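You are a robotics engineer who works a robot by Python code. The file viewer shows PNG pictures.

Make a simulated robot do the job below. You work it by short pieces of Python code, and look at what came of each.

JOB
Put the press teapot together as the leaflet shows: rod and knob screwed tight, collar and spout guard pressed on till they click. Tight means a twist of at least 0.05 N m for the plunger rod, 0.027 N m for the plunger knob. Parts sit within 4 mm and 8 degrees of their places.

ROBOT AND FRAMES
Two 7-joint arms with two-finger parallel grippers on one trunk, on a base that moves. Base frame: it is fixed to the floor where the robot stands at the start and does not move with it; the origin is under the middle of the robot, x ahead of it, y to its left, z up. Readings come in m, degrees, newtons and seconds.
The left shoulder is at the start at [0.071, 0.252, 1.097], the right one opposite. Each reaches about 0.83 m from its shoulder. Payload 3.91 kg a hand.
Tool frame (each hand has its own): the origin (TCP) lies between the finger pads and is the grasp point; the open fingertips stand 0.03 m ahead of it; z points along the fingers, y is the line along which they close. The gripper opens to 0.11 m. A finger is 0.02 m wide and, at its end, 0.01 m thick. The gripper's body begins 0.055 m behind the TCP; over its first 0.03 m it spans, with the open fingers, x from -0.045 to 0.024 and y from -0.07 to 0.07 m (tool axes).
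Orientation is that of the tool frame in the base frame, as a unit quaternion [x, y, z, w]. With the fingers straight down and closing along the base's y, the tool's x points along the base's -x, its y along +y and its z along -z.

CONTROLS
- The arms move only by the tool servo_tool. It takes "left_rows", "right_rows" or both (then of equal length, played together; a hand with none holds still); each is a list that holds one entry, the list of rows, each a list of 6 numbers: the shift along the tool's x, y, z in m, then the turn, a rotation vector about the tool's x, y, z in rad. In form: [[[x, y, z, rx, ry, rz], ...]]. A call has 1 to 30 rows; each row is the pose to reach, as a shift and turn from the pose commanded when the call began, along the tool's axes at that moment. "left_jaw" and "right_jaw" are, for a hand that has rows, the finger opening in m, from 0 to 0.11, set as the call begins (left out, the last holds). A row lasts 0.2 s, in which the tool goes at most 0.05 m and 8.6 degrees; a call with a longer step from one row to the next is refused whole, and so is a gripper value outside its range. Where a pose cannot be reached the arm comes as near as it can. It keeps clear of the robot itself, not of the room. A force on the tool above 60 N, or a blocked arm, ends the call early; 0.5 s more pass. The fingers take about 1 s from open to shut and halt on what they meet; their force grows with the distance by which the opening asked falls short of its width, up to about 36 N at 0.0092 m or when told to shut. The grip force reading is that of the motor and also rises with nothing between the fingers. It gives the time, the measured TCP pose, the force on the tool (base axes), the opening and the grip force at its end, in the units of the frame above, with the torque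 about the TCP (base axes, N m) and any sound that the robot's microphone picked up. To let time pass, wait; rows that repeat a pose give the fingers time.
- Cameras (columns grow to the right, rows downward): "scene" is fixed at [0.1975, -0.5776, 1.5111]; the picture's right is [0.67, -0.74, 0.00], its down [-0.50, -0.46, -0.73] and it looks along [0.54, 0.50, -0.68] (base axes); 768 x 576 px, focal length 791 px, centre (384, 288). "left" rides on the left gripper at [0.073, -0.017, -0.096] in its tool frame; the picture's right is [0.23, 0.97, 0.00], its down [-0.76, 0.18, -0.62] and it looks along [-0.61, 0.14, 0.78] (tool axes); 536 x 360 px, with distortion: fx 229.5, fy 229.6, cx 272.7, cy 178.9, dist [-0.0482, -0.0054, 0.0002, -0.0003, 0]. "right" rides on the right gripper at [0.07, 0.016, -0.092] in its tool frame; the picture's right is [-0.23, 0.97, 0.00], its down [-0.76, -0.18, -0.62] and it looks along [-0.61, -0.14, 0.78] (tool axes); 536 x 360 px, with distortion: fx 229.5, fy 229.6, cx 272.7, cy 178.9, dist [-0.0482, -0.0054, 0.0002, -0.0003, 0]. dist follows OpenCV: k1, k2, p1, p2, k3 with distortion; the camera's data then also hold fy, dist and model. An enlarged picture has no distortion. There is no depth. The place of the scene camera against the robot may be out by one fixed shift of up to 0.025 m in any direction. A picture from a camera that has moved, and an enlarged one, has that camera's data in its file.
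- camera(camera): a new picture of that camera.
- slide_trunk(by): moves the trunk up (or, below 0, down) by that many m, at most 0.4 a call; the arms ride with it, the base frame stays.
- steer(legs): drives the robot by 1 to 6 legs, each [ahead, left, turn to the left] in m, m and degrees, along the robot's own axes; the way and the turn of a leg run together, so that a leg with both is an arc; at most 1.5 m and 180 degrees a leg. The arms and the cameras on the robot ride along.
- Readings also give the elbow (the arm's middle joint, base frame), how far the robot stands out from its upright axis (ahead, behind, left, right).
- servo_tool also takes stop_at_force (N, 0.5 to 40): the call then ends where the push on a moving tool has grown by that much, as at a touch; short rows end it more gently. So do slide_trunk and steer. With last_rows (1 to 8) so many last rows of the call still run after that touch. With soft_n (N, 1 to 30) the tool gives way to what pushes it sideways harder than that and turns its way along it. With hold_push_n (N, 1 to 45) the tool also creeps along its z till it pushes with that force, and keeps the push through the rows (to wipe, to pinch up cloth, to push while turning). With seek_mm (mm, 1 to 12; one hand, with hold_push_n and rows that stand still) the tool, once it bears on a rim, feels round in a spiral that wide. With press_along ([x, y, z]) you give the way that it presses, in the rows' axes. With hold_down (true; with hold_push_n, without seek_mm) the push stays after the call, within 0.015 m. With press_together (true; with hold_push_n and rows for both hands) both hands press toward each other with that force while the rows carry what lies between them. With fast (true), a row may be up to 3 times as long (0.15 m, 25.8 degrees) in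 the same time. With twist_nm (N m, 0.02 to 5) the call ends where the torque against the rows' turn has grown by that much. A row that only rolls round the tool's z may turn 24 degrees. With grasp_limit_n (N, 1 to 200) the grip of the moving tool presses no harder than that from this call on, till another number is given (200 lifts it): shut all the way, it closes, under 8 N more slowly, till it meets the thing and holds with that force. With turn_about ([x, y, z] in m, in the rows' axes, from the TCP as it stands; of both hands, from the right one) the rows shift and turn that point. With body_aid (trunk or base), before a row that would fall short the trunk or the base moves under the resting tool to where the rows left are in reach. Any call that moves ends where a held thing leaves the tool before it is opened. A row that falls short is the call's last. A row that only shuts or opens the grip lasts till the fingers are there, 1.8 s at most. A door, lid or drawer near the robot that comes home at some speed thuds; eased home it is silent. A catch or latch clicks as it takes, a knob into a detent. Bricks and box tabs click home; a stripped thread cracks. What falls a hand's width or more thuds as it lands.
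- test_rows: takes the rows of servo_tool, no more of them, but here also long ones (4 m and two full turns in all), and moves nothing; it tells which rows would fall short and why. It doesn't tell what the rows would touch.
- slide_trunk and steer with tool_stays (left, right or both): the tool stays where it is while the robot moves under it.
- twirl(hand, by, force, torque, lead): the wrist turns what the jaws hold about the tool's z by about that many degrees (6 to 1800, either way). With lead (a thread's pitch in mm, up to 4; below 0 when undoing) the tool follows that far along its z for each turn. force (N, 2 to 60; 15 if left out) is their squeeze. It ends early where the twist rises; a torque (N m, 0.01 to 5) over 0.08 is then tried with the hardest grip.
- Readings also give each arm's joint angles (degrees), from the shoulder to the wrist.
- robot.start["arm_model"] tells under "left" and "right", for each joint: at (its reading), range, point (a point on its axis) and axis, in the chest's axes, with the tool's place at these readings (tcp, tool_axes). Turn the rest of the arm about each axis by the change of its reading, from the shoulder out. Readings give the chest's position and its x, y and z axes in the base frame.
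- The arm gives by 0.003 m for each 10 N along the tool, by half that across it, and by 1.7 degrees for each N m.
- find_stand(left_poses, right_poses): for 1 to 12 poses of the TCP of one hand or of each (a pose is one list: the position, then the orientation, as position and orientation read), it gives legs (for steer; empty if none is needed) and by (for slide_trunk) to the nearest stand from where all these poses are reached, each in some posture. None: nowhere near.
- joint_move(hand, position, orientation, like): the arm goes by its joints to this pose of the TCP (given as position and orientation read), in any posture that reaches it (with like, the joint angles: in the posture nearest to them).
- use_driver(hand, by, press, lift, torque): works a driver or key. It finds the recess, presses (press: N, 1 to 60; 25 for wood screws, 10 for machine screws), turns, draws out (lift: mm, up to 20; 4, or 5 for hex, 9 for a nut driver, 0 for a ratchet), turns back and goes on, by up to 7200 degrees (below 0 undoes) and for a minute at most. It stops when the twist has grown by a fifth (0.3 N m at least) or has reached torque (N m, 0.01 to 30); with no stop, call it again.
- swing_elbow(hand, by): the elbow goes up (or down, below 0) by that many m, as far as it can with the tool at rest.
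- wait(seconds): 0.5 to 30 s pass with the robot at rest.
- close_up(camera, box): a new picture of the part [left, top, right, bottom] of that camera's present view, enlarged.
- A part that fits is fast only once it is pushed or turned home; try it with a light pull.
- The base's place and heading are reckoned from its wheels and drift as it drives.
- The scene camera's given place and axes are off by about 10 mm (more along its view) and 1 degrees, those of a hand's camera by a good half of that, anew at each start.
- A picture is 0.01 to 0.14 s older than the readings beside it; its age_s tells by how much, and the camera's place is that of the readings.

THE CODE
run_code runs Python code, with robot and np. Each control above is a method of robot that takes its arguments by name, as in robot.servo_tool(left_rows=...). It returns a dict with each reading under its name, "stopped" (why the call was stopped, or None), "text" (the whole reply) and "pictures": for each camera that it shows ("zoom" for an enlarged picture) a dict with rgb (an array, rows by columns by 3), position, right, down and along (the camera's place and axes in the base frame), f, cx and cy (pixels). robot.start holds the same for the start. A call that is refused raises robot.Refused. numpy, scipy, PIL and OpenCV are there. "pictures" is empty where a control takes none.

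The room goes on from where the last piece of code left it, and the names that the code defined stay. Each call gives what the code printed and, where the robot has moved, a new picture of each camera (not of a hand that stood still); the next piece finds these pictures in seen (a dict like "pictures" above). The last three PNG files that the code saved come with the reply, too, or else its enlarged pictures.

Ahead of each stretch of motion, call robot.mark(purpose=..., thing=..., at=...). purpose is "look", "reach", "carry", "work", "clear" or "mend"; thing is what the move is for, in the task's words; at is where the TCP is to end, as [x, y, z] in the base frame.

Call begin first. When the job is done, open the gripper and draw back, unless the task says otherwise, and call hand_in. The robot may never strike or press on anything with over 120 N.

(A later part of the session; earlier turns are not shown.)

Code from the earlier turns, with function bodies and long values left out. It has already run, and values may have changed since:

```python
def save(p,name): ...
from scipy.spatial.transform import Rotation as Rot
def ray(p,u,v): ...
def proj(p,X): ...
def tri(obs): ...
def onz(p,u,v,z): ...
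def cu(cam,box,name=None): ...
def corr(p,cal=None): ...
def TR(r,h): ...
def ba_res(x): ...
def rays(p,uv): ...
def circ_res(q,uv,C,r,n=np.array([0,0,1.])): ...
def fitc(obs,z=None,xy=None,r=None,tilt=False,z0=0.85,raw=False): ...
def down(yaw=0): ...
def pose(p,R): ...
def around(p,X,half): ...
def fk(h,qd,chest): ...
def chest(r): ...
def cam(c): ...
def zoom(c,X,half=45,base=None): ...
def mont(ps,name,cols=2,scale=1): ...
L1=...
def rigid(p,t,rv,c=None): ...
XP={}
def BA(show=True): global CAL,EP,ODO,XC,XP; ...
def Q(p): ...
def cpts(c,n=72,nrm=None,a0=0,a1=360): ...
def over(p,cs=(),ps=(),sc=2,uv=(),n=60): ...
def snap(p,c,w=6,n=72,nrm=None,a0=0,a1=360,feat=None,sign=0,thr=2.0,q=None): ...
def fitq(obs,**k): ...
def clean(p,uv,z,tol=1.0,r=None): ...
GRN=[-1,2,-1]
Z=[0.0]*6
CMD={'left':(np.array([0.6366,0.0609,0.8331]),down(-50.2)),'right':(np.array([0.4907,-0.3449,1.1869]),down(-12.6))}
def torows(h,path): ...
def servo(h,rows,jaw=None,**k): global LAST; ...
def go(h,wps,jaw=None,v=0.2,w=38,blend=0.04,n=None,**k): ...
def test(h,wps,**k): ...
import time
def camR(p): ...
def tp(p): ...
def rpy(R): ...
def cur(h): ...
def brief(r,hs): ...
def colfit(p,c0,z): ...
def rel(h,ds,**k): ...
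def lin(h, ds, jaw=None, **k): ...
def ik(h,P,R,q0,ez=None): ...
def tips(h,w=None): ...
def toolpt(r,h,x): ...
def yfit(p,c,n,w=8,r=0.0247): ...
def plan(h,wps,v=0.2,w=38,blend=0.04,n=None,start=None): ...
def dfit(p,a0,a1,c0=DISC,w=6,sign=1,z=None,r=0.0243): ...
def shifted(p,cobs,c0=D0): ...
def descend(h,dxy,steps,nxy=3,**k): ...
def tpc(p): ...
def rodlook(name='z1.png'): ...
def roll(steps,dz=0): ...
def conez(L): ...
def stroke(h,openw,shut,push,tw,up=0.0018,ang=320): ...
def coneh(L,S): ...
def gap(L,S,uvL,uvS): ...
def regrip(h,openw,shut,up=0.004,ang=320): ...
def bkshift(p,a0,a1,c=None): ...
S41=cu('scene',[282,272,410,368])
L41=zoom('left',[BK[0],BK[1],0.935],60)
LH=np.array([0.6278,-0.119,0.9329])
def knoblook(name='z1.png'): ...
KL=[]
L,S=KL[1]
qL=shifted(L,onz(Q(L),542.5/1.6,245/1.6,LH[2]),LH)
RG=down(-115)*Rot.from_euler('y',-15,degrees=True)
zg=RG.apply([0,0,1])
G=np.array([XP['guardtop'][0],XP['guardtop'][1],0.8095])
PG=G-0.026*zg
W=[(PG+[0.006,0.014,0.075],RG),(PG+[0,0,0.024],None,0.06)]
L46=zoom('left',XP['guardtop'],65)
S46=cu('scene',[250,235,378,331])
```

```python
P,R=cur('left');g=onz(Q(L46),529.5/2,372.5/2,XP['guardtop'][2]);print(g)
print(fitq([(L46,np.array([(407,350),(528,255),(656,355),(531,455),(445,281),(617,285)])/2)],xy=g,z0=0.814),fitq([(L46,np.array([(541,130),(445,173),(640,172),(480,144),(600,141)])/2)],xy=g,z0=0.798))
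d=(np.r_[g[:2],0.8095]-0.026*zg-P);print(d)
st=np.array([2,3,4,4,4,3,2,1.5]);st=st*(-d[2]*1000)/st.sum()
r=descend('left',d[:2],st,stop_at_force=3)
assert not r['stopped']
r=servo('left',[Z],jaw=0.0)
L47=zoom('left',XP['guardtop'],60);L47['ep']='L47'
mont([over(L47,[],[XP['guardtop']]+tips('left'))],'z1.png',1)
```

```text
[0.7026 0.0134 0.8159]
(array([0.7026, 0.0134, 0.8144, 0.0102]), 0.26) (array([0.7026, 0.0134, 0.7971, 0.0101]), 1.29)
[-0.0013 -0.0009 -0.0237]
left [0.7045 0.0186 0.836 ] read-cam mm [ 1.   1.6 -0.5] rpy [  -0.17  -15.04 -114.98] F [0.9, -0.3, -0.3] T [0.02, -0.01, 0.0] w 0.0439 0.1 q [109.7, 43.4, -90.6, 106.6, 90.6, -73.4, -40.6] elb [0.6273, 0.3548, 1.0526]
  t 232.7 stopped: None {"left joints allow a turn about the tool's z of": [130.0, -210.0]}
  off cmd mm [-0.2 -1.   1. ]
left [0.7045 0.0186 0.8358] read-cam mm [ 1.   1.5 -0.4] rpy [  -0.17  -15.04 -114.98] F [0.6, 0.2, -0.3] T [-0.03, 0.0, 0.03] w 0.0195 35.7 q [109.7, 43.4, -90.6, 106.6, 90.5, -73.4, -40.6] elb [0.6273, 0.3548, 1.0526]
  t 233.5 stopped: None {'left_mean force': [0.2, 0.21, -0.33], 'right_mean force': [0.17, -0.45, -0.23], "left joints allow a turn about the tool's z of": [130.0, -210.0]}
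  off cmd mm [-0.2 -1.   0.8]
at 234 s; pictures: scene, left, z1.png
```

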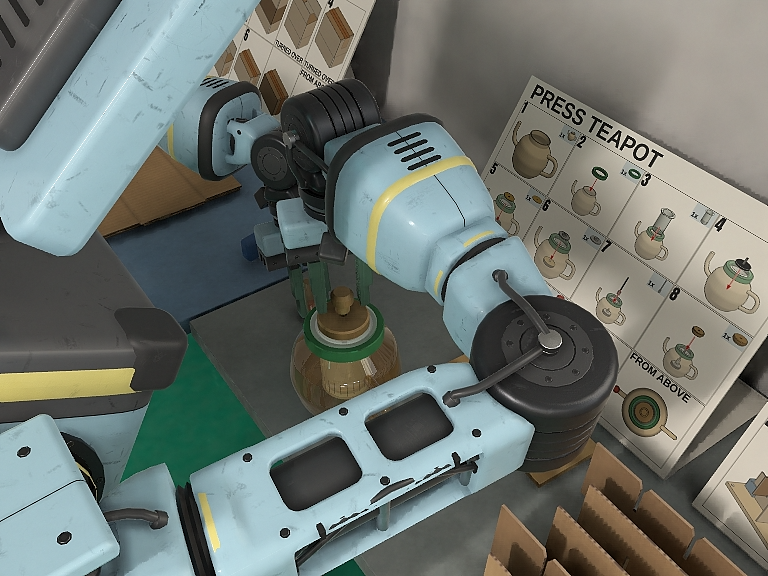

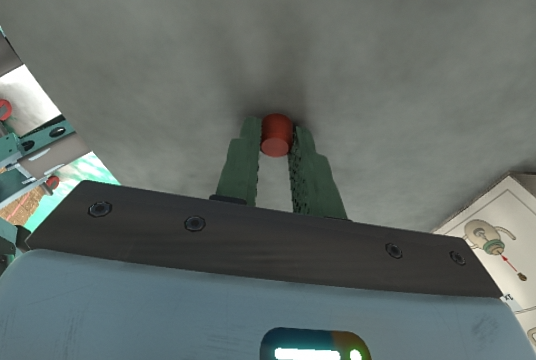

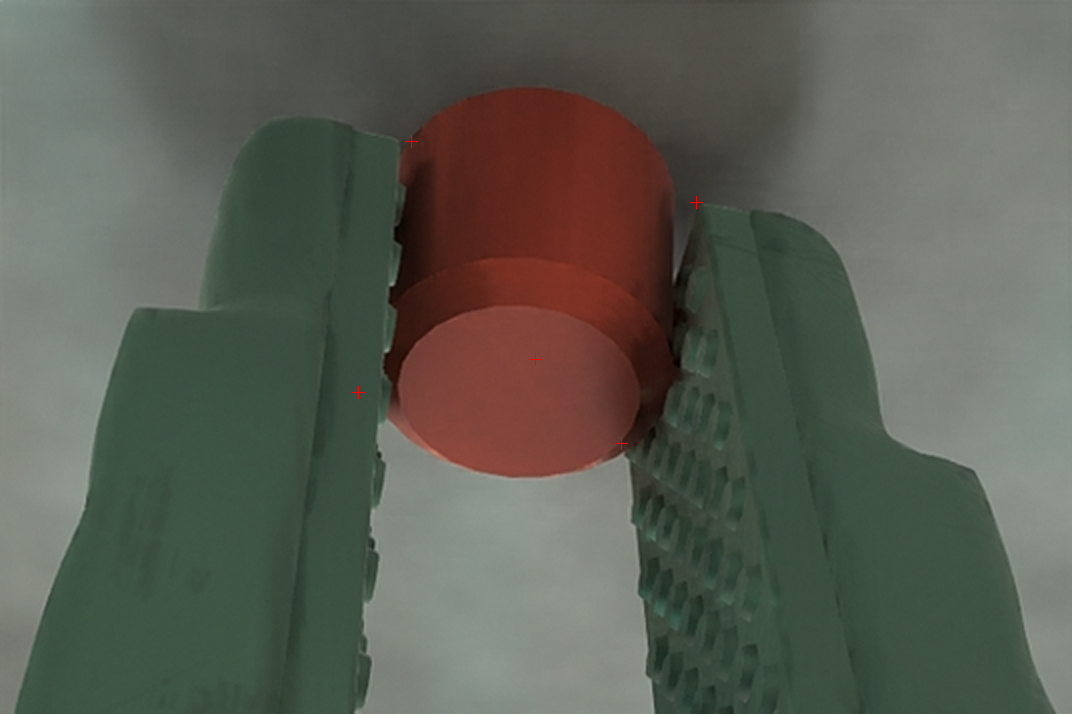

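```python
rt=fitq([(L46,np.array([(431,372),(529,295),(627,373),(530,451)])/2)],z=0.8159)[0][3]
c,e=fitq([(L47,np.array([(398,392),(518,306),(639,394),(519,477)])/2)],r=rt,z0=0.816);P,R=cur('left');GD=c[:3]-P;GT=R.inv().apply(GD);print(rt,c,e,GD)
SP=np.array([0.6636,-0.0252,0.9047])
PH=SP+[0,0,0.021+0.0184]-GD+(CMD['left'][0]-np.array([0.7050,0.0194,0.8356]));print(PH)
assert abs(PH[2]-0.963)<0.004
robot.mark(purpose='carry',thing='spout guard',at=[float(x) for x in (PH-[0,0,0.035]).round(4)])
P=CMD['left'][0]
r=go('left',[(P+[0.002,0.004,0.02],None,0.06),([P[0],P[1]+0.004,0.975],None),(PH+[0,0,0.008],None,0.09),(PH,None,0.04)],v=0.14,blend=0.02)
robot.mark(purpose='work',thing='teapot (held down by the knob)',at=[0.628,-0.119,0.981])
r=servo('right',[Z],jaw=0.0)
r=servo('right',[Z]*6,hold_push_n=25,hold_down=True)
L48=zoom('left',SP+[0,0,0.018],60);L48['ep']='L48'
S48=cu('scene',[250,235,378,331]);S48['ep']='S'
P,R=cur('left');g=P+R.apply(GT);cs=[[*SP,0.0064],[g[0],g[1],g[2]-0.0184,0.0101],[*g,rt]];print(g)
mont([over(L48,cs)],'z1.png',1);mont([over(S48,cs,sc=1.3)],'z2.png',1)
```

```text
0.00798405170203034 [0.7015 0.0119 0.8164 0.008 ] 0.14 [-0.0031 -0.0067 -0.0194]
[ 0.6664 -0.0183  0.9628]
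left [ 0.6655 -0.0181  0.9619] read-cam mm [ 1.2 -1.4  1.7] rpy [  -0.27  -14.99 -115.02] F [-0.4, 0.2, 0.3] T [0.0, 0.0, 0.02] w 0.0195 35.8 q [121.5, 38.8, -83.7, 112.4, 101.3, -83.2, -28.6] elb [0.6415, 0.3264, 1.1147]
  t 236.6 stopped: None {"left joints allow a turn about the tool's z of": [140.0, -230.0]}
  off cmd mm [-0.9  0.2 -1. ]
right [ 0.6258 -0.1175  0.98  ] read-cam mm [ 1.8 -0.4  2. ] rpy [-0.44 -0.23 56.4 ] F [0.2, 0.2, 0.1] T [0.0, 0.04, 0.0] w 0.0234 36.2 q [122.4, 13.9, -80.5, 103.0, -85.8, 99.2, -159.4] elb [0.5285, -0.4058, 1.1194]
  t 237.1 stopped: None {'left_mean force': [0.42, 0.01, 0.17], 'right_mean force': [-0.07, 0.24, 0.21], "right joints allow a turn about the tool's z of": [350.0, -10.0]}
  off cmd mm [-1.1  1.3 -0.8]
right [ 0.6273 -0.1165  0.9753] read-cam mm [ 0.3  0.2 -0.2] rpy [-0.67 -0.63 56.31] F [0.0, -1.9, 19.6] T [-0.01, 0.1, -0.08] w 0.0232 35.8 q [121.8, 14.0, -80.8, 103.2, -86.7, 98.6, -159.3] elb [0.5275, -0.4057, 1.1184]
  t 238.6 stopped: None {'left_mean force': [0.01, -0.03, -0.01], 'right_mean force': [-0.23, -0.96, 16.85], 'right_still pressing with': 25, "right joints allow a turn about the tool's z of": [330.0, -10.0]}
  off cmd mm [0. 0. 0.]
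[ 0.6614 -0.0262  0.9434]
at 239 s; pictures: scene, right, left, z1.png, z2.png
```

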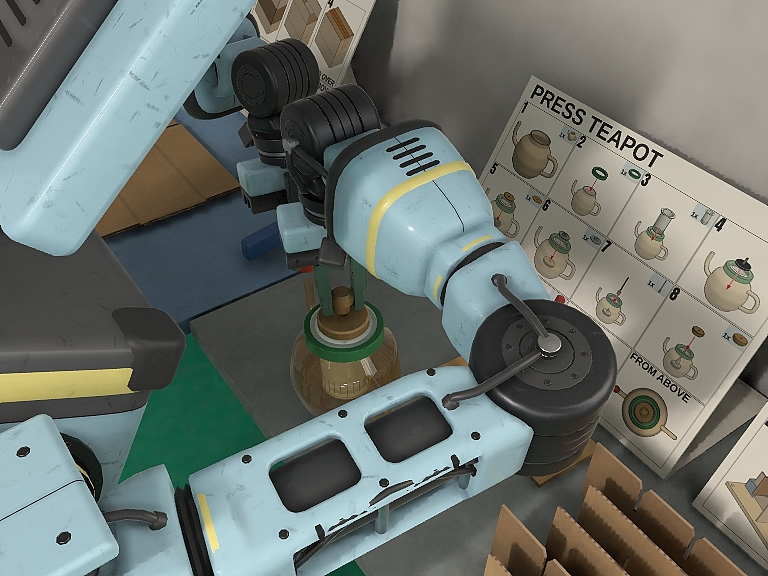

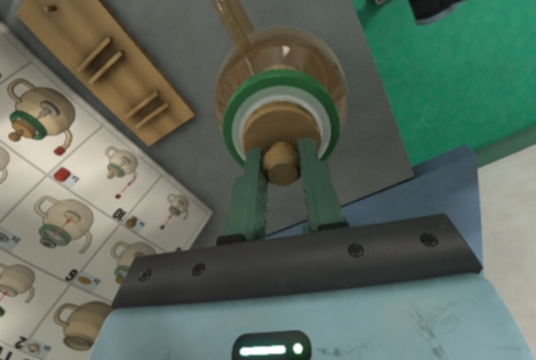

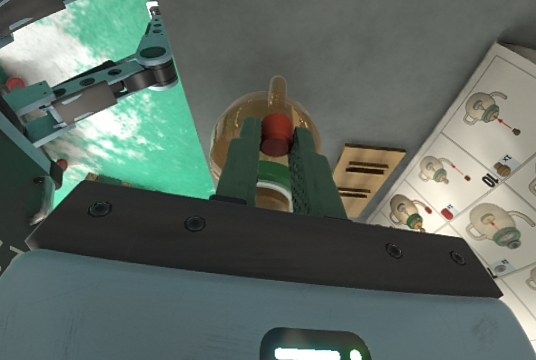

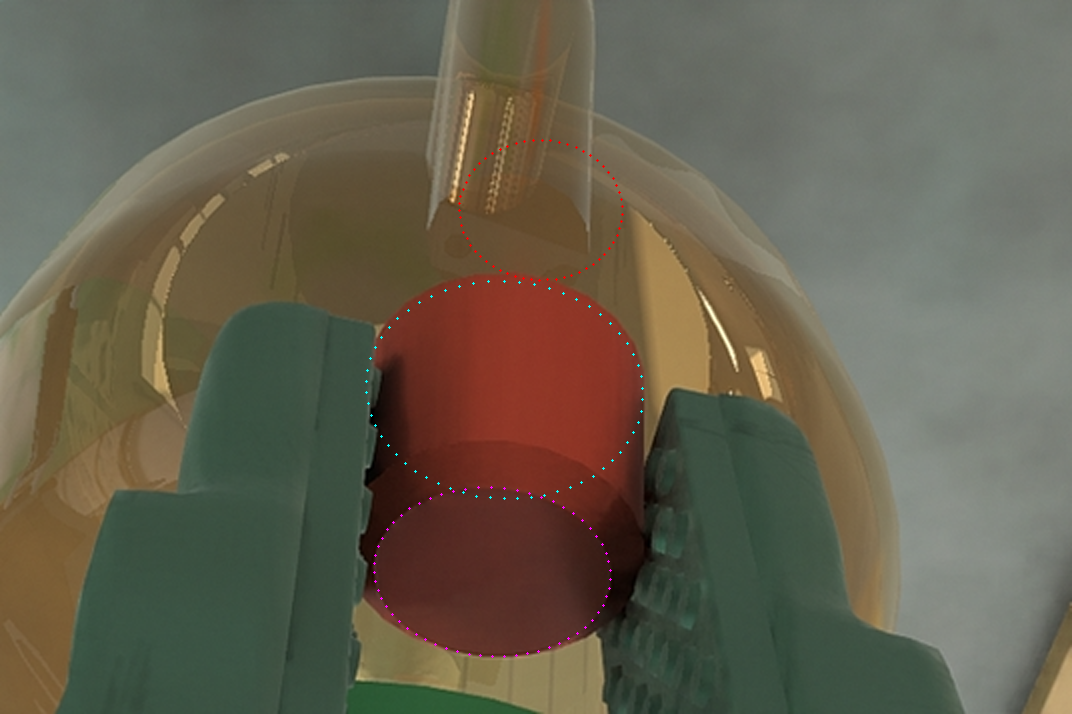

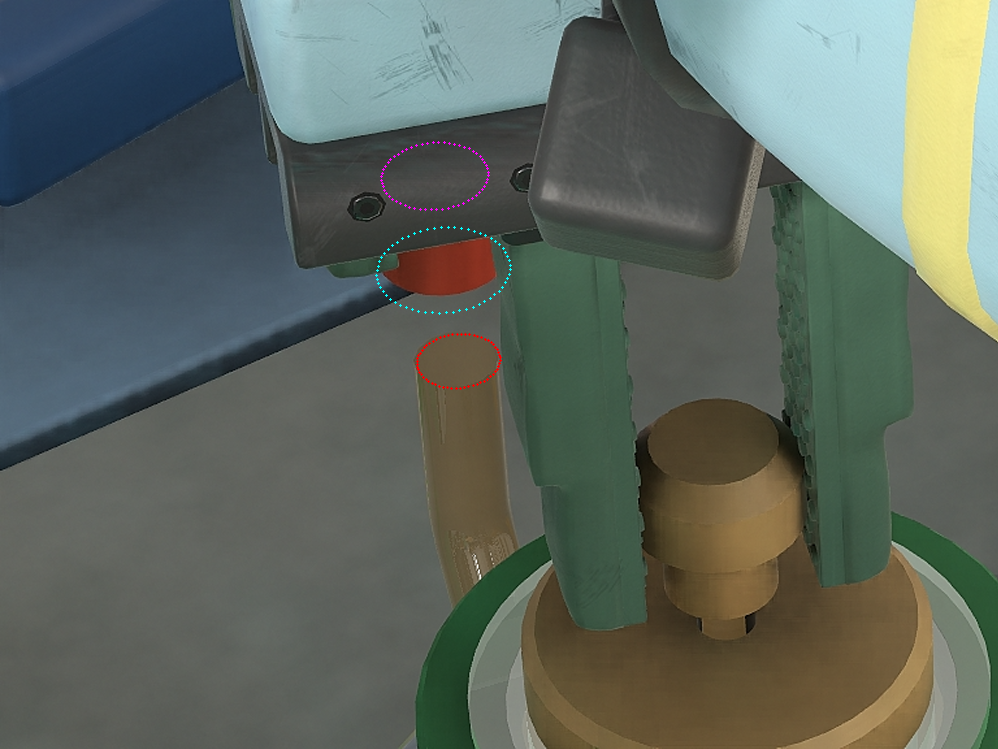

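```python
time.sleep(1.0)
L49=zoom('left',SP+[-0.001,-0.002,0.006],42);L49['ep']='L49'
S49=cu('scene',[250,235,378,331]);S49['ep']='S'
print(cur('right')[0],cur('left')[0])
P,R=tp(L49);g=P+R.apply(GT)
RED=[2,-1,-1]
uvL=snap(L49,[g[0],g[1],g[2]-0.019,0.0101],w=8,feat=RED,sign=-1,a0=10,a1=145,n=24)
cb,e=fitq([(L49,uvL)],xy=g,r=0.0101,z0=g[2]-0.019);print('bottom in left cam',cb,e,g)
uvS=snap(S49,[0.6628,-0.0243,0.9262,0.0101],w=10,feat=RED,sign=-1,a0=185,a1=280,n=20)
for z in (0.924,0.925,0.926,0.927): print(z,fitq([(S49,uvS)],z=z,r=0.0101))
im=L49['rgb'].astype(float);lo,hi=np.percentile(im[60:200,190:340],[1,99],axis=(0,1));E=dict(L49,rgb=np.clip((im-lo)/(hi-lo)*255*1.4,0,255).astype(np.uint8))
mont([over(E,[],uv=uvL)],'z1.png',1);mont([over(S49,[[*SP,0.0064]],uv=uvS,sc=1.3)],'z2.png',1)
```

```text
[ 0.6273 -0.1165  0.9753] [ 0.6644 -0.0194  0.9628]
bottom in left cam [ 0.6614 -0.0262  0.9241  0.0101] 0.59 [ 0.6614 -0.0262  0.9434]
0.924 (array([ 0.665 , -0.0225,  0.924 ,  0.0101]), 0.1)
0.925 (array([ 0.6642, -0.0234,  0.925 ,  0.0101]), 0.1)
0.926 (array([ 0.6635, -0.0243,  0.926 ,  0.0101]), 0.09)
0.927 (array([ 0.6627, -0.0252,  0.927 ,  0.0101]), 0.09)
at 239 s; pictures: z1.png, z2.png
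```

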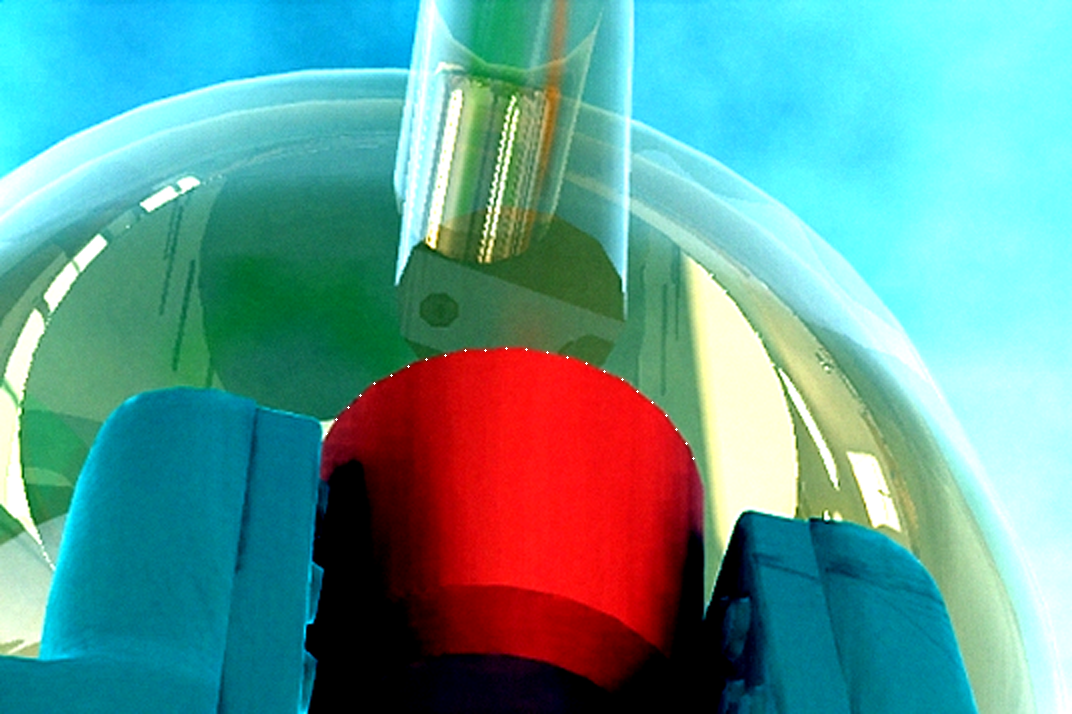

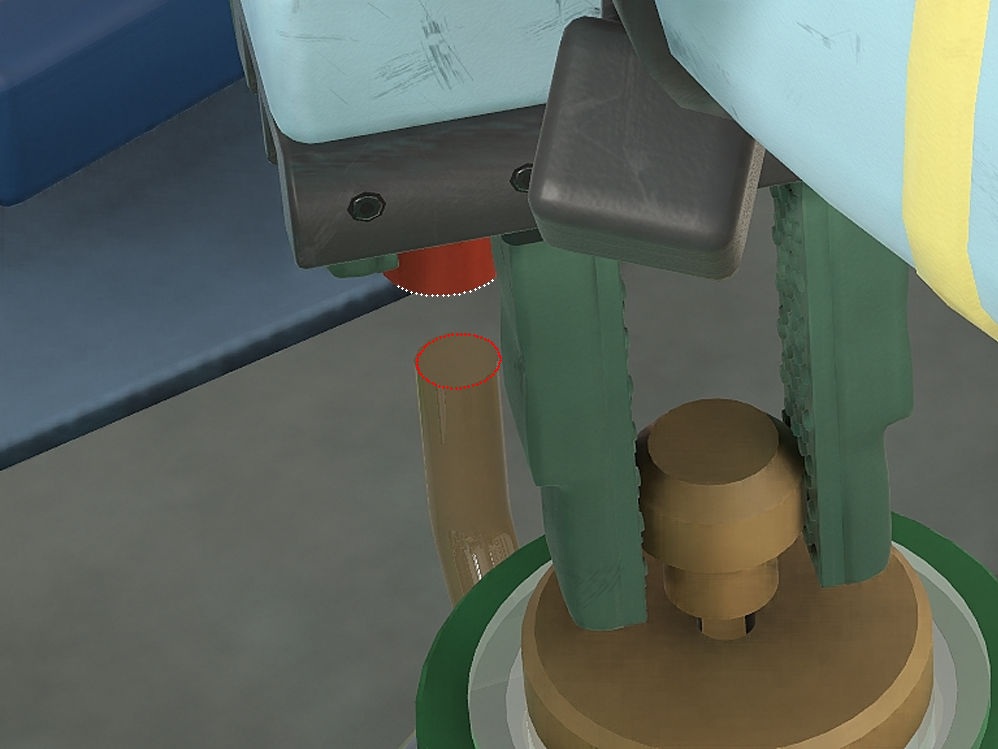

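```python
sp_uv=np.array([(398,286),(418,248),(510,208),(558,218),(597,243),(620,283),(626,322),(604,362),(400,327),(420,358)])/2
sS,e=fitq([(S49,snap(S49,[*SP,0.0064],w=3,n=40,a0=-40,a1=140))],z=SP[2],r=0.0064);print(sS,e)
for dz in (0.019,0.020,0.021,0.022,0.023):
    s_,e=fitq([(L49,sp_uv)],z=cb[2]-dz);gS,_=fitq([(S49,uvS)],z=SP[2]+dz,r=0.0101)
    print(dz,'left',((s_[:2]-cb[:2])*1000).round(2),s_[3].round(4),e,'scene',((sS[:2]-gS[:2])*1000).round(2))
```

```text
[ 0.6636 -0.0248  0.9047  0.0064] 0.97
0.019 left [-0.75 -1.32] 0.0064 0.52 scene [-1.61 -2.55]
0.02 left [-0.94 -2.03] 0.0064 0.52 scene [-0.83 -1.65]
0.021 left [-1.13 -2.73] 0.0065 0.52 scene [-0.05 -0.75]
0.022 left [-1.33 -3.44] 0.0065 0.52 scene [0.72 0.15]
0.023 left [-1.52 -4.14] 0.0066 0.52 scene [1.5  1.05]
at 239 s; pictures: none, as the robot has not moved
```

```python
robot.mark(purpose='work',thing='spout guard',at=[0.6654,-0.0202,0.929])
st=[2,3,3,3,2.5,2,1.5,1,1,1,1,1,1,1,1.2,1.2,1.2,1.2,1.2,1.2,1.2,1.2,1.2,1.2,1.2];print(sum(st))
r=descend('left',[-0.00095,-0.00185],st,stop_at_force=4);brief(r,['right'])
def guardlook():
    L=zoom('left',SP,60);L['ep']='Lx';S=cu('scene',[250,235,378,331]);S['ep']='S'
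    mont([over(L,[],sc=1.6),over(S,[[*sS[:3],0.0064]],sc=1)[:,150:768]],'z1.png');return L,S
L50,S50=guardlook()
```

```text
37.2
left [ 0.6644 -0.0195  0.9287] read-cam mm [ 1.2 -0.3  1.6] rpy [  -0.18  -15.1  -115.03] F [-1.1, -1.1, 1.3] T [-0.06, 0.02, -0.02] w 0.0195 36.4 q [118.6, 38.9, -86.5, 113.0, 97.7, -79.8, -28.9] elb [0.6411, 0.328, 1.0992]
  t 244.2 stopped: stopped in row 25 (left hand): the force on the tool changed by as much as was asked; the commanded pose now lies on the row's line, as far along as the tool got {'right_still pressing with': 25, "left joints allow a turn about the tool's z of": [140.0, -200.0], 'heard': 'snap', 'stopped in row 25 (left hand)': "the force on the tool changed by as much as was asked; the commanded pose now lies on the row's line, as far along as the tool got"}
  off cmd mm [0. 0. 0.]
right [ 0.6265 -0.1166  0.9702] read-cam mm [0.3 0.  0.4] rpy [-0.64 -0.76 56.48] F [1.0, -0.4, 24.4] T [0.02, 0.06, 0.0] w 0.0229 35.5 q [121.1, 14.2, -81.2, 103.5, -87.4, 98.1, -159.4] elb [0.5308, -0.4068, 1.1126]
  t 244.2 stopped: stopped in row 25 (left hand): the force on the tool changed by as much as was asked; the commanded pose now lies on the row's line, as far along as the tool got {'right_still pressing with': 25, "left joints allow a turn about the tool's z of": [140.0, -200.0], 'heard': 'snap', 'stopped in row 25 (left hand)': "the force on the tool changed by as much as was asked; the commanded pose now lies on the row's line, as far along as the tool got"}
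at 244 s; pictures: scene, right, left, z1.png
```

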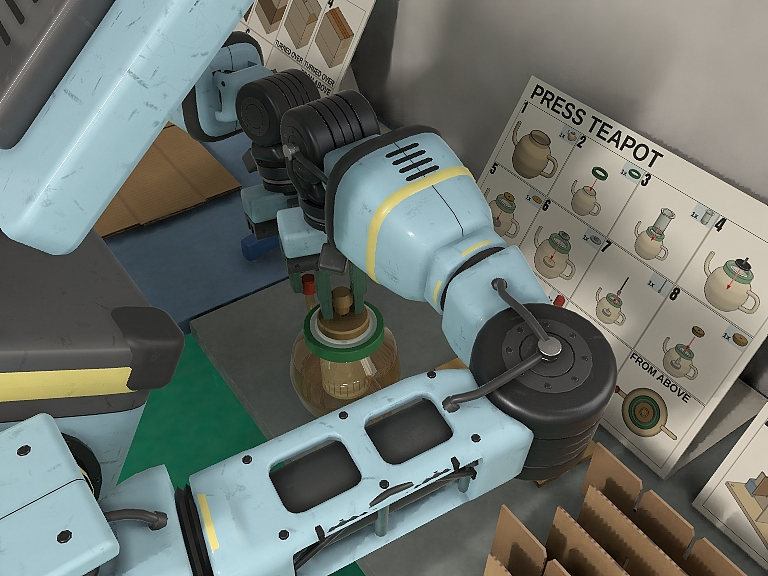

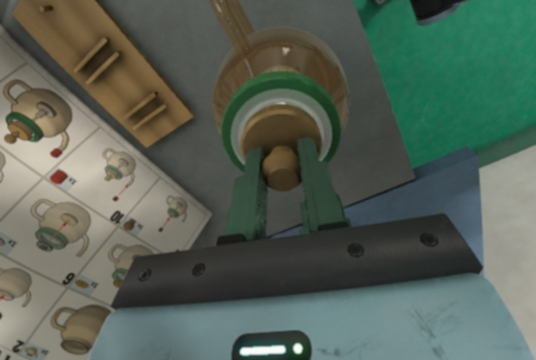

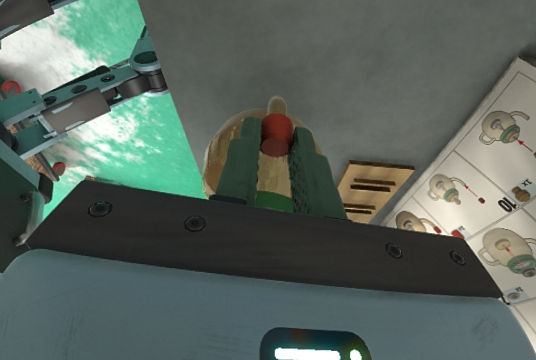

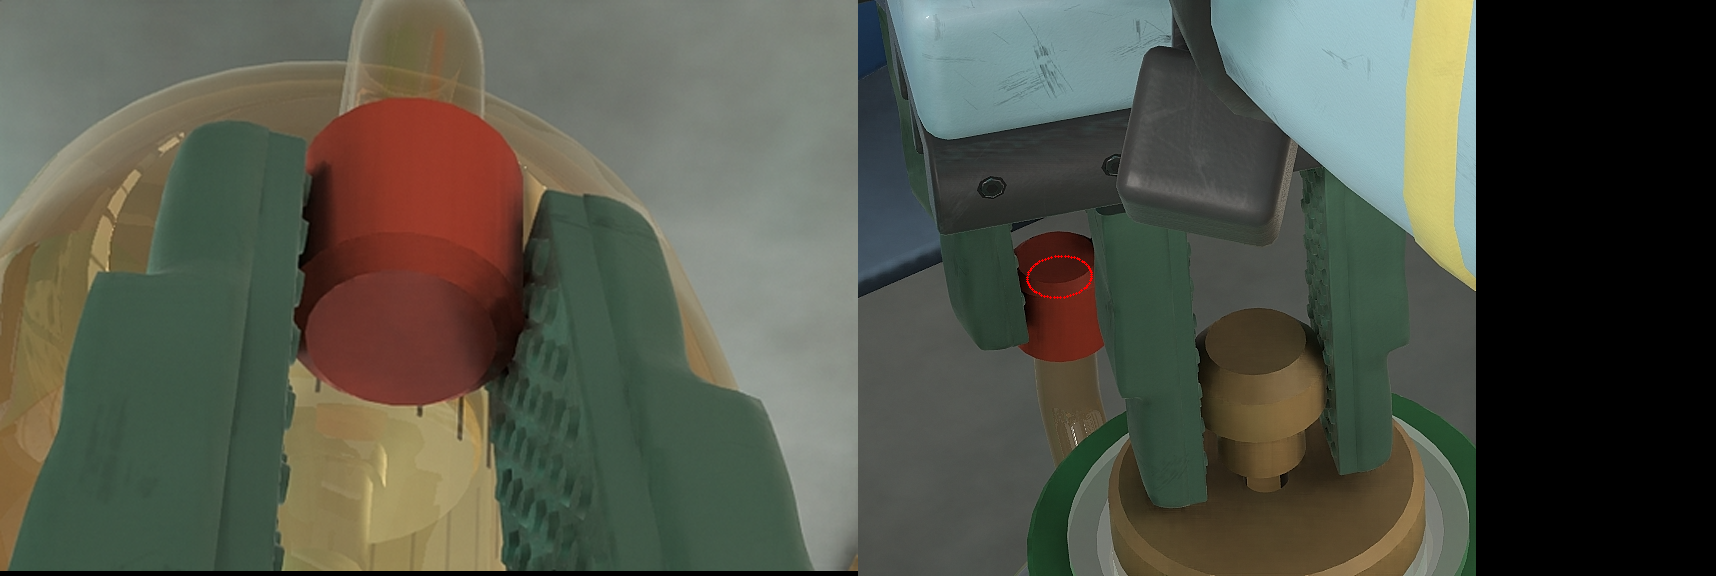

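```python
def gz():
    S=cu('scene',[250,235,378,331]);S['ep']='S'
    uv=snap(S,[sS[0],sS[1],0.8902,0.0101],w=8,feat=RED,sign=-1,a0=195,a1=270,n=16);print('guard rim',fitq([(S,uv)],xy=sS,r=0.0101,z0=0.89))
gz()
r=lin('left',[[0,0,-0.001]]+[[0,0,-0.0018]]*4);gz()
r=lin('left',[[0,0,0.001],[0,0,0.002]]+[[0,0,0.0027]]*5);gz();brief(r,['right'])
```

```text
guard rim (array([ 0.6636, -0.0248,  0.8907,  0.0101]), 0.28)
left [ 0.6643 -0.0194  0.9286] read-cam mm [ 1.2 -0.3  1.7] rpy [  -0.16  -15.12 -114.99] F [-2.1, 0.6, 4.0] T [-0.07, 0.04, 0.02] w 0.0195 35.7 q [118.6, 39.0, -86.4, 113.0, 97.6, -79.8, -28.9] elb [0.6373, 0.3304, 1.0956]
  t 245.3 stopped: None {'left_mean force': [1.07, -0.89, 3.41], 'right_mean force': [0.36, -0.35, 23.99], 'right_still pressing with': 25, "left joints allow a turn about the tool's z of": [140.0, -200.0]}
  off cmd mm [-0.1  0.2  1.7]
guard rim (array([ 0.6636, -0.0248,  0.8906,  0.0101]), 0.47)
left [ 0.6644 -0.0195  0.9287] read-cam mm [ 1.2 -0.3  1.7] rpy [  -0.18  -15.06 -115.03] F [-1.1, -0.3, -0.7] T [-0.02, -0.02, -0.02] w 0.0195 36.1 q [118.6, 38.9, -86.4, 113.0, 97.7, -79.9, -28.9] elb [0.6373, 0.3304, 1.0956]
  t 246.8 stopped: None {'left_mean force': [-1.47, 0.01, -1.47], 'right_mean force': [0.55, -0.34, 23.58], 'right_still pressing with': 25, "left joints allow a turn about the tool's z of": [140.0, -200.0]}
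  off cmd mm [ 0.   0.1 -0.9]
guard rim (array([ 0.6636, -0.0248,  0.8907,  0.0101]), 0.27)
right [ 0.6264 -0.1166  0.9703] read-cam mm [0.3 0.  0.2] rpy [-0.6  -0.73 56.48] F [1.3, -0.5, 23.8] T [0.01, 0.03, 0.02] w 0.0229 35.2 q [121.1, 14.2, -81.2, 103.5, -87.4, 98.1, -159.4] elb [0.5308, -0.4068, 1.1126]
  t 246.8 stopped: None {'left_mean force': [-1.47, 0.01, -1.47], 'right_mean force': [0.55, -0.34, 23.58], 'right_still pressing with': 25, "left joints allow a turn about the tool's z of": [140.0, -200.0]}
at 247 s; pictures: scene, 692_zoom.png, 696_zoom.png, 700_zoom.png
```

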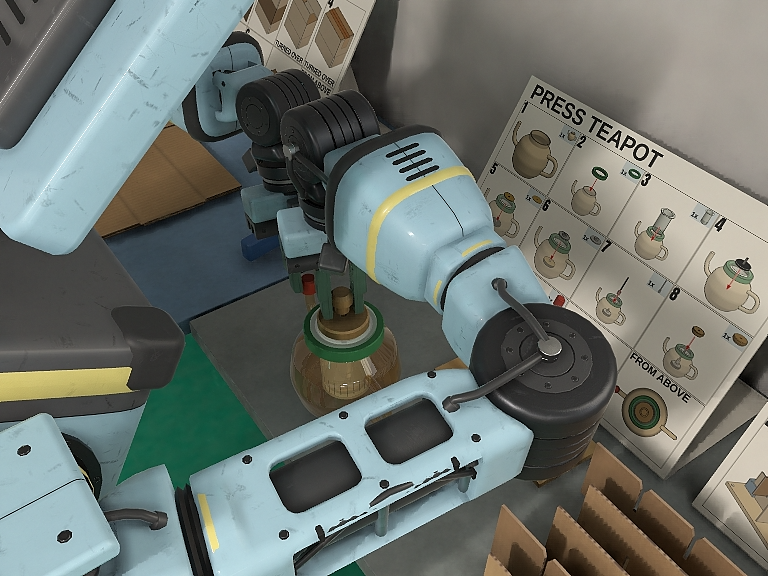

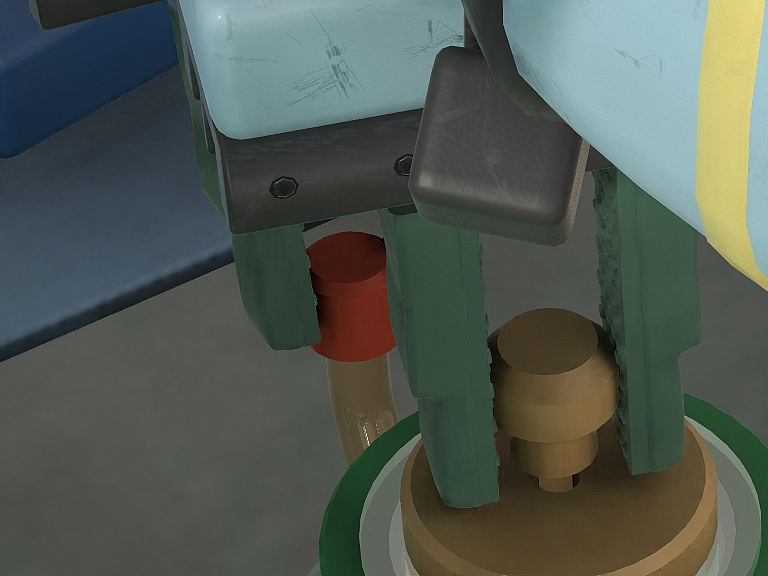

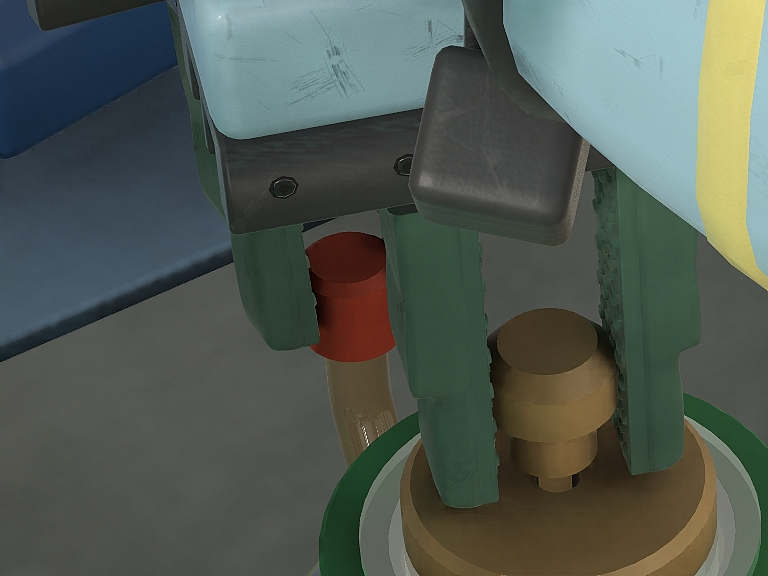

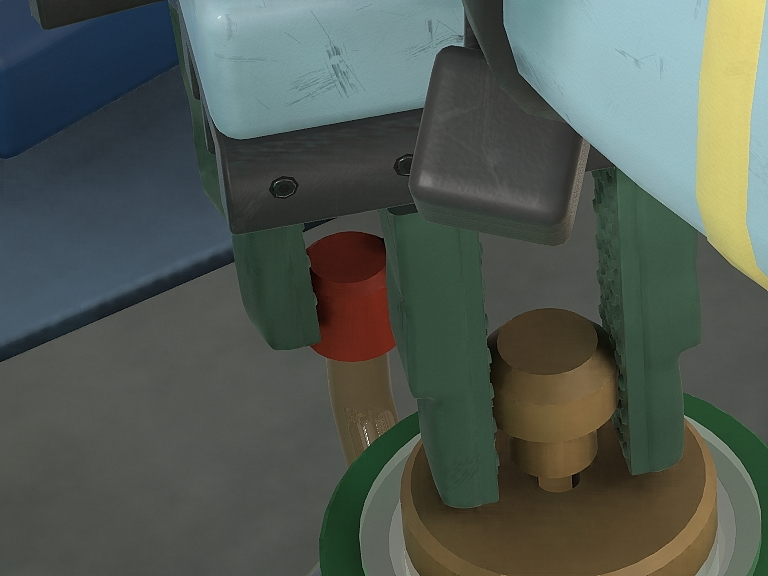

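```python
robot.mark(purpose='clear',thing='spout guard',at=[0.70,0.07,1.03])
r=servo('left',[Z],jaw=0.042)
P=CMD['left'][0]
r=go('left',[(P+[0.004,0.009,0.025],None,0.06),([0.70,0.07,1.03],down(-65))],v=0.15,blend=0.02)
robot.mark(purpose='clear',thing='plunger knob',at=[0.58,-0.30,1.05])
r=servo('right',[Z],jaw=0.046)
CMD['right']=cur('right')
r=lin('right',[[0,0,z/1000] for z in (11,18,27,37,48,58)])
CMD['right']=cur('right');assert CMD['right'][0][2]>1.005
r=go('right',[([0.58,-0.30,1.05],down(35))],v=0.18)
```

```text
left [ 0.6653 -0.0199  0.9298] read-cam mm [0.9 1.3 0.1] rpy [  -0.04  -15.04 -115.08] F [-0.2, -0.4, -0.1] T [0.03, 0.04, 0.03] w 0.0425 0.0 q [118.7, 38.9, -86.3, 112.9, 97.7, -79.9, -28.9] elb [0.6367, 0.3291, 1.0977]
  t 247.8 stopped: None {'left_mean force': [-0.57, -0.35, -0.59], 'right_mean force': [0.45, -0.4, 23.85], 'right_still pressing with': 25, "left joints allow a turn about the tool's z of": [140.0, -200.0]}
  off cmd mm [ 0.9 -0.4  0.2]
left [0.6999 0.0685 1.0312] read-cam mm [ 0.2  0.7 -0.9] rpy [  0.12   0.03 -64.96] F [-0.7, -0.6, -0.6] T [-0.02, 0.05, -0.04] w 0.0425 0.0 q [135.1, 44.6, -87.6, 109.9, 104.8, -98.6, 14.4] elb [0.6178, 0.3606, 1.1644]
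  t 250.7 stopped: None {'right_still pressing with': 25, "left joints allow a turn about the tool's z of": [190.0, -160.0]}
  off cmd mm [-0.1 -1.5  1.2]
right [ 0.6294 -0.1173  0.9652] read-cam mm [-0.6 -0.8  1.4] rpy [-0.59 -0.46 56.33] F [2.4, -5.0, 17.4] T [-0.05, 0.21, 0.02] w 0.0454 0.0 q [121.1, 14.2, -81.4, 103.2, -87.4, 98.2, -159.7] elb [0.5298, -0.4065, 1.1092]
  t 251.4 stopped: None {'left_mean force': [0.2, -0.06, -0.3], 'right_mean force': [1.7, -2.53, 18.7], "right joints allow a turn about the tool's z of": [330.0, -10.0], 'heard': 'pop'}
  off cmd mm [  2.   -0.8 -10. ]
right [ 0.6288 -0.1165  1.0161] read-cam mm [-0.3 -0.1  0.7] rpy [-0.51 -0.19 56.44] F [0.6, -0.5, -0.6] T [-0.03, 0.02, 0.01] w 0.0457 0.1 q [125.4, 13.1, -77.5, 100.9, -82.5, 102.3, -159.9] elb [0.5271, -0.4003, 1.1345]
  t 252.9 stopped: None {"right joints allow a turn about the tool's z of": [350.0, -10.0], 'heard': 'snap'}
  off cmd mm [-0.5  0.8 -7.2]
right [ 0.579  -0.2993  1.0486] read-cam mm [0.4 0.6 1.2] rpy [-0.01 -0.04 34.92] F [0.8, -1.4, 0.6] T [0.03, -0.02, -0.03] w 0.0457 0.1 q [130.0, 44.9, -76.6, 116.8, -73.7, 104.8, -152.6] elb [0.4192, -0.5477, 1.1524]
  t 254.9 stopped: None {"right joints allow a turn about the tool's z of": [330.0, -20.0]}
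  off cmd mm [-1.   0.7 -1.4]
at 255 s; pictures: scene, right, left
```

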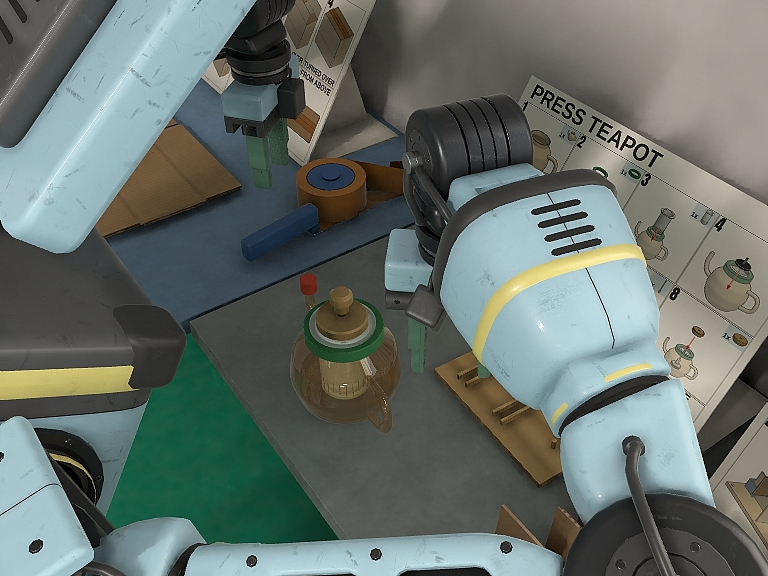

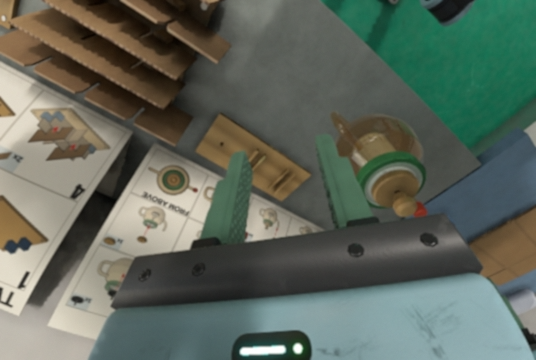

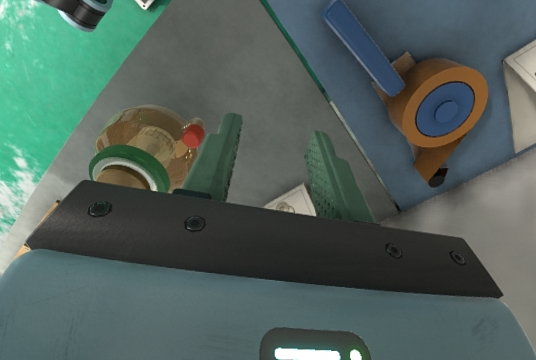

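```python
S51=cu('scene',[282,272,410,368]);S51['ep']='S'
S52=cu('scene',[260,262,440,440]);S52['ep']='S'
R51=zoom('right',[0.635,-0.10,0.91],60);R51['ep']='R51'
L51=zoom('left',[0.645,-0.07,0.90],70);L51['ep']='L51'
mont([S41,S51],'z1.png');mont([R51],'z2.png',1,2);mont([L51],'z3.png',1,2)
for nm,S in (('before',S41),('now',S51)):
    uv=snap(S,[0.6272,-0.1195,0.9035,0.0447],w=10,feat=GRN,sign=-1,a0=165,a1=290,n=40,thr=5);uv2=snap(S,[0.6272,-0.1195,0.9178,0.0447],w=10,feat=GRN,sign=-1,a0=-45,a1=140,n=60,thr=5)
    print(nm,'collar bottom',fitq([(S,uv)],z=0.9035),'top',fitq([(S,clean(S,uv2,0.9178))],z=0.9178))
gz()
```

```text
before collar bottom (array([ 0.6283, -0.1187,  0.9035,  0.045 ]), 0.19) top (array([ 0.6282, -0.1187,  0.9178,  0.0449]), 0.27)
now collar bottom (array([ 0.628 , -0.1183,  0.9035,  0.0449]), 0.19) top (array([ 0.6279, -0.1184,  0.9178,  0.0449]), 0.24)
guard rim (array([ 0.6636, -0.0248,  0.8908,  0.0101]), 0.4)
at 255 s; pictures: z1.png, z2.png, z3.png
```

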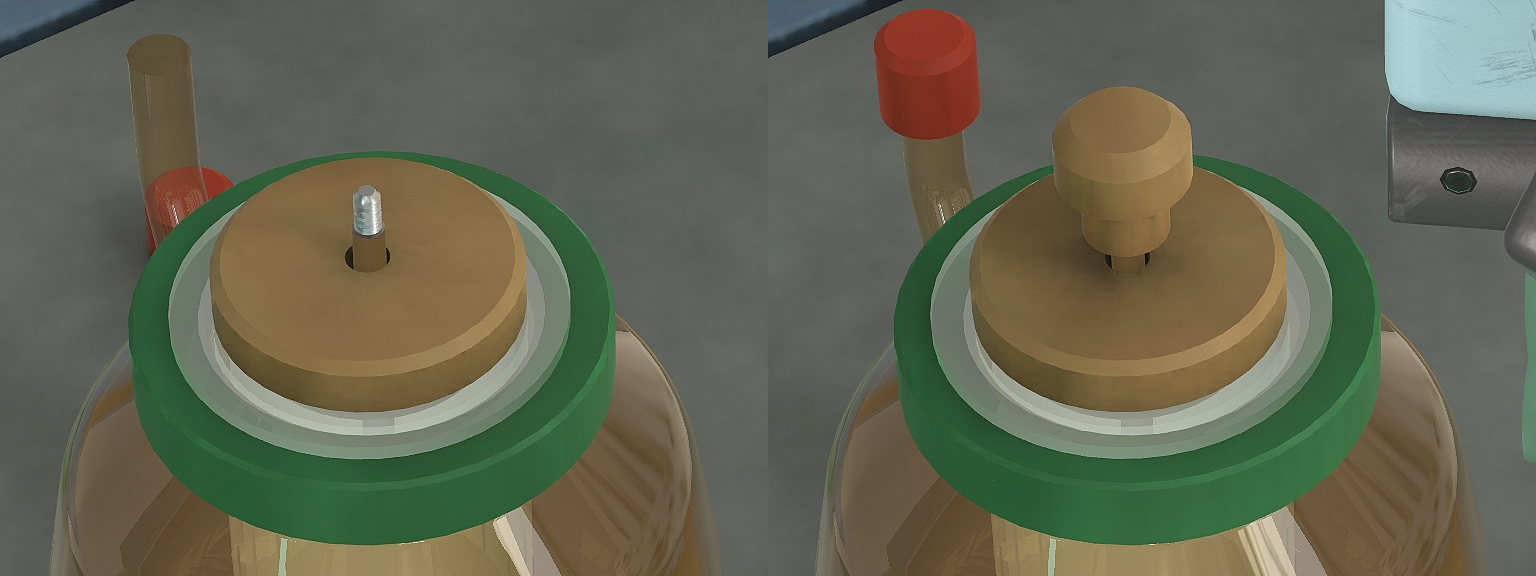

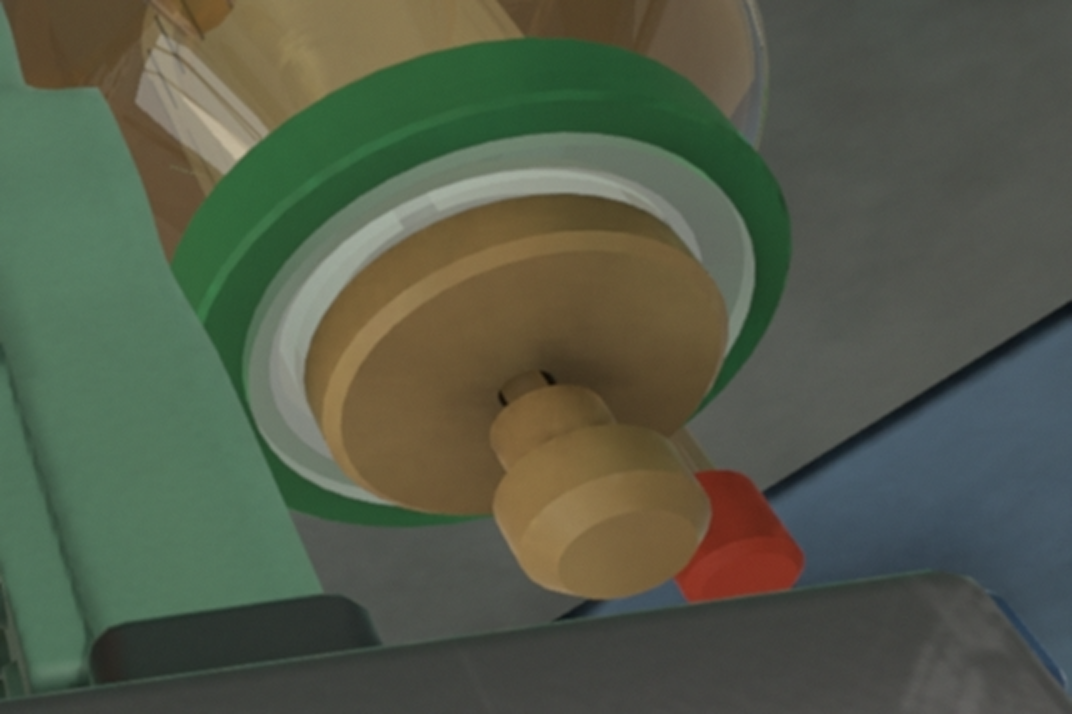

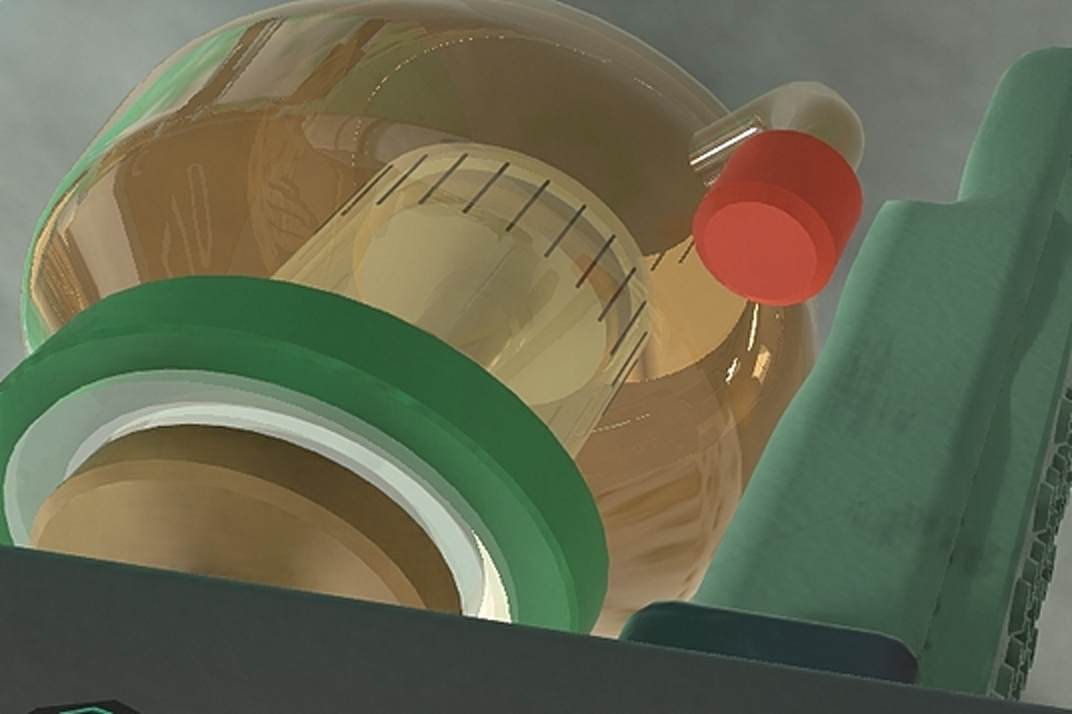

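```python
robot.mark(purpose='mend',thing='collar',at=[0.6278,-0.1184,0.938])
CMD['left']=(np.array([0.7000,0.0692,1.0305]),down(-65))
r=go('left',[([0.6278,-0.1184,1.025],down(-68)),([0.6278,-0.1184,0.962],None,0.06)],jaw=0.11,v=0.16,blend=0.015)
L53=zoom('left',[0.6278,-0.1184,0.915],120);L53['ep']='L53'
uv=clean(L53,snap(L53,[0.6278,-0.1184,0.9178,0.0449],w=10,feat=GRN,sign=-1,a0=-160,a1=25,n=50,thr=5),0.9178)
c,e=fitq([(L53,uv)],z=0.9178);P,R=cur('left');print(c,e,c[:3]-P)
mont([over(L53,[c],tips('left'),uv=uv)],'z1.png',1)
```

```text
left [ 0.6292 -0.1177  0.9609] read-cam mm [0.4 0.1 1.5] rpy [  0.24  -0.11 -67.75] F [-0.3, 0.7, 0.5] T [0.01, -0.01, 0.02] w 0.1099 0.1 q [129.9, 14.4, -92.0, 102.8, 99.4, -88.6, 32.9] elb [0.6579, 0.1894, 1.1563]
  t 258.7 stopped: None {"left joints allow a turn about the tool's z of": [200.0, -140.0]}
  off cmd mm [ 1.4  0.7 -1.1]
[ 0.6269 -0.1192  0.9178  0.0447] 0.2 [-0.0023 -0.0015 -0.0431]
at 259 s; pictures: scene, left, z1.png
```

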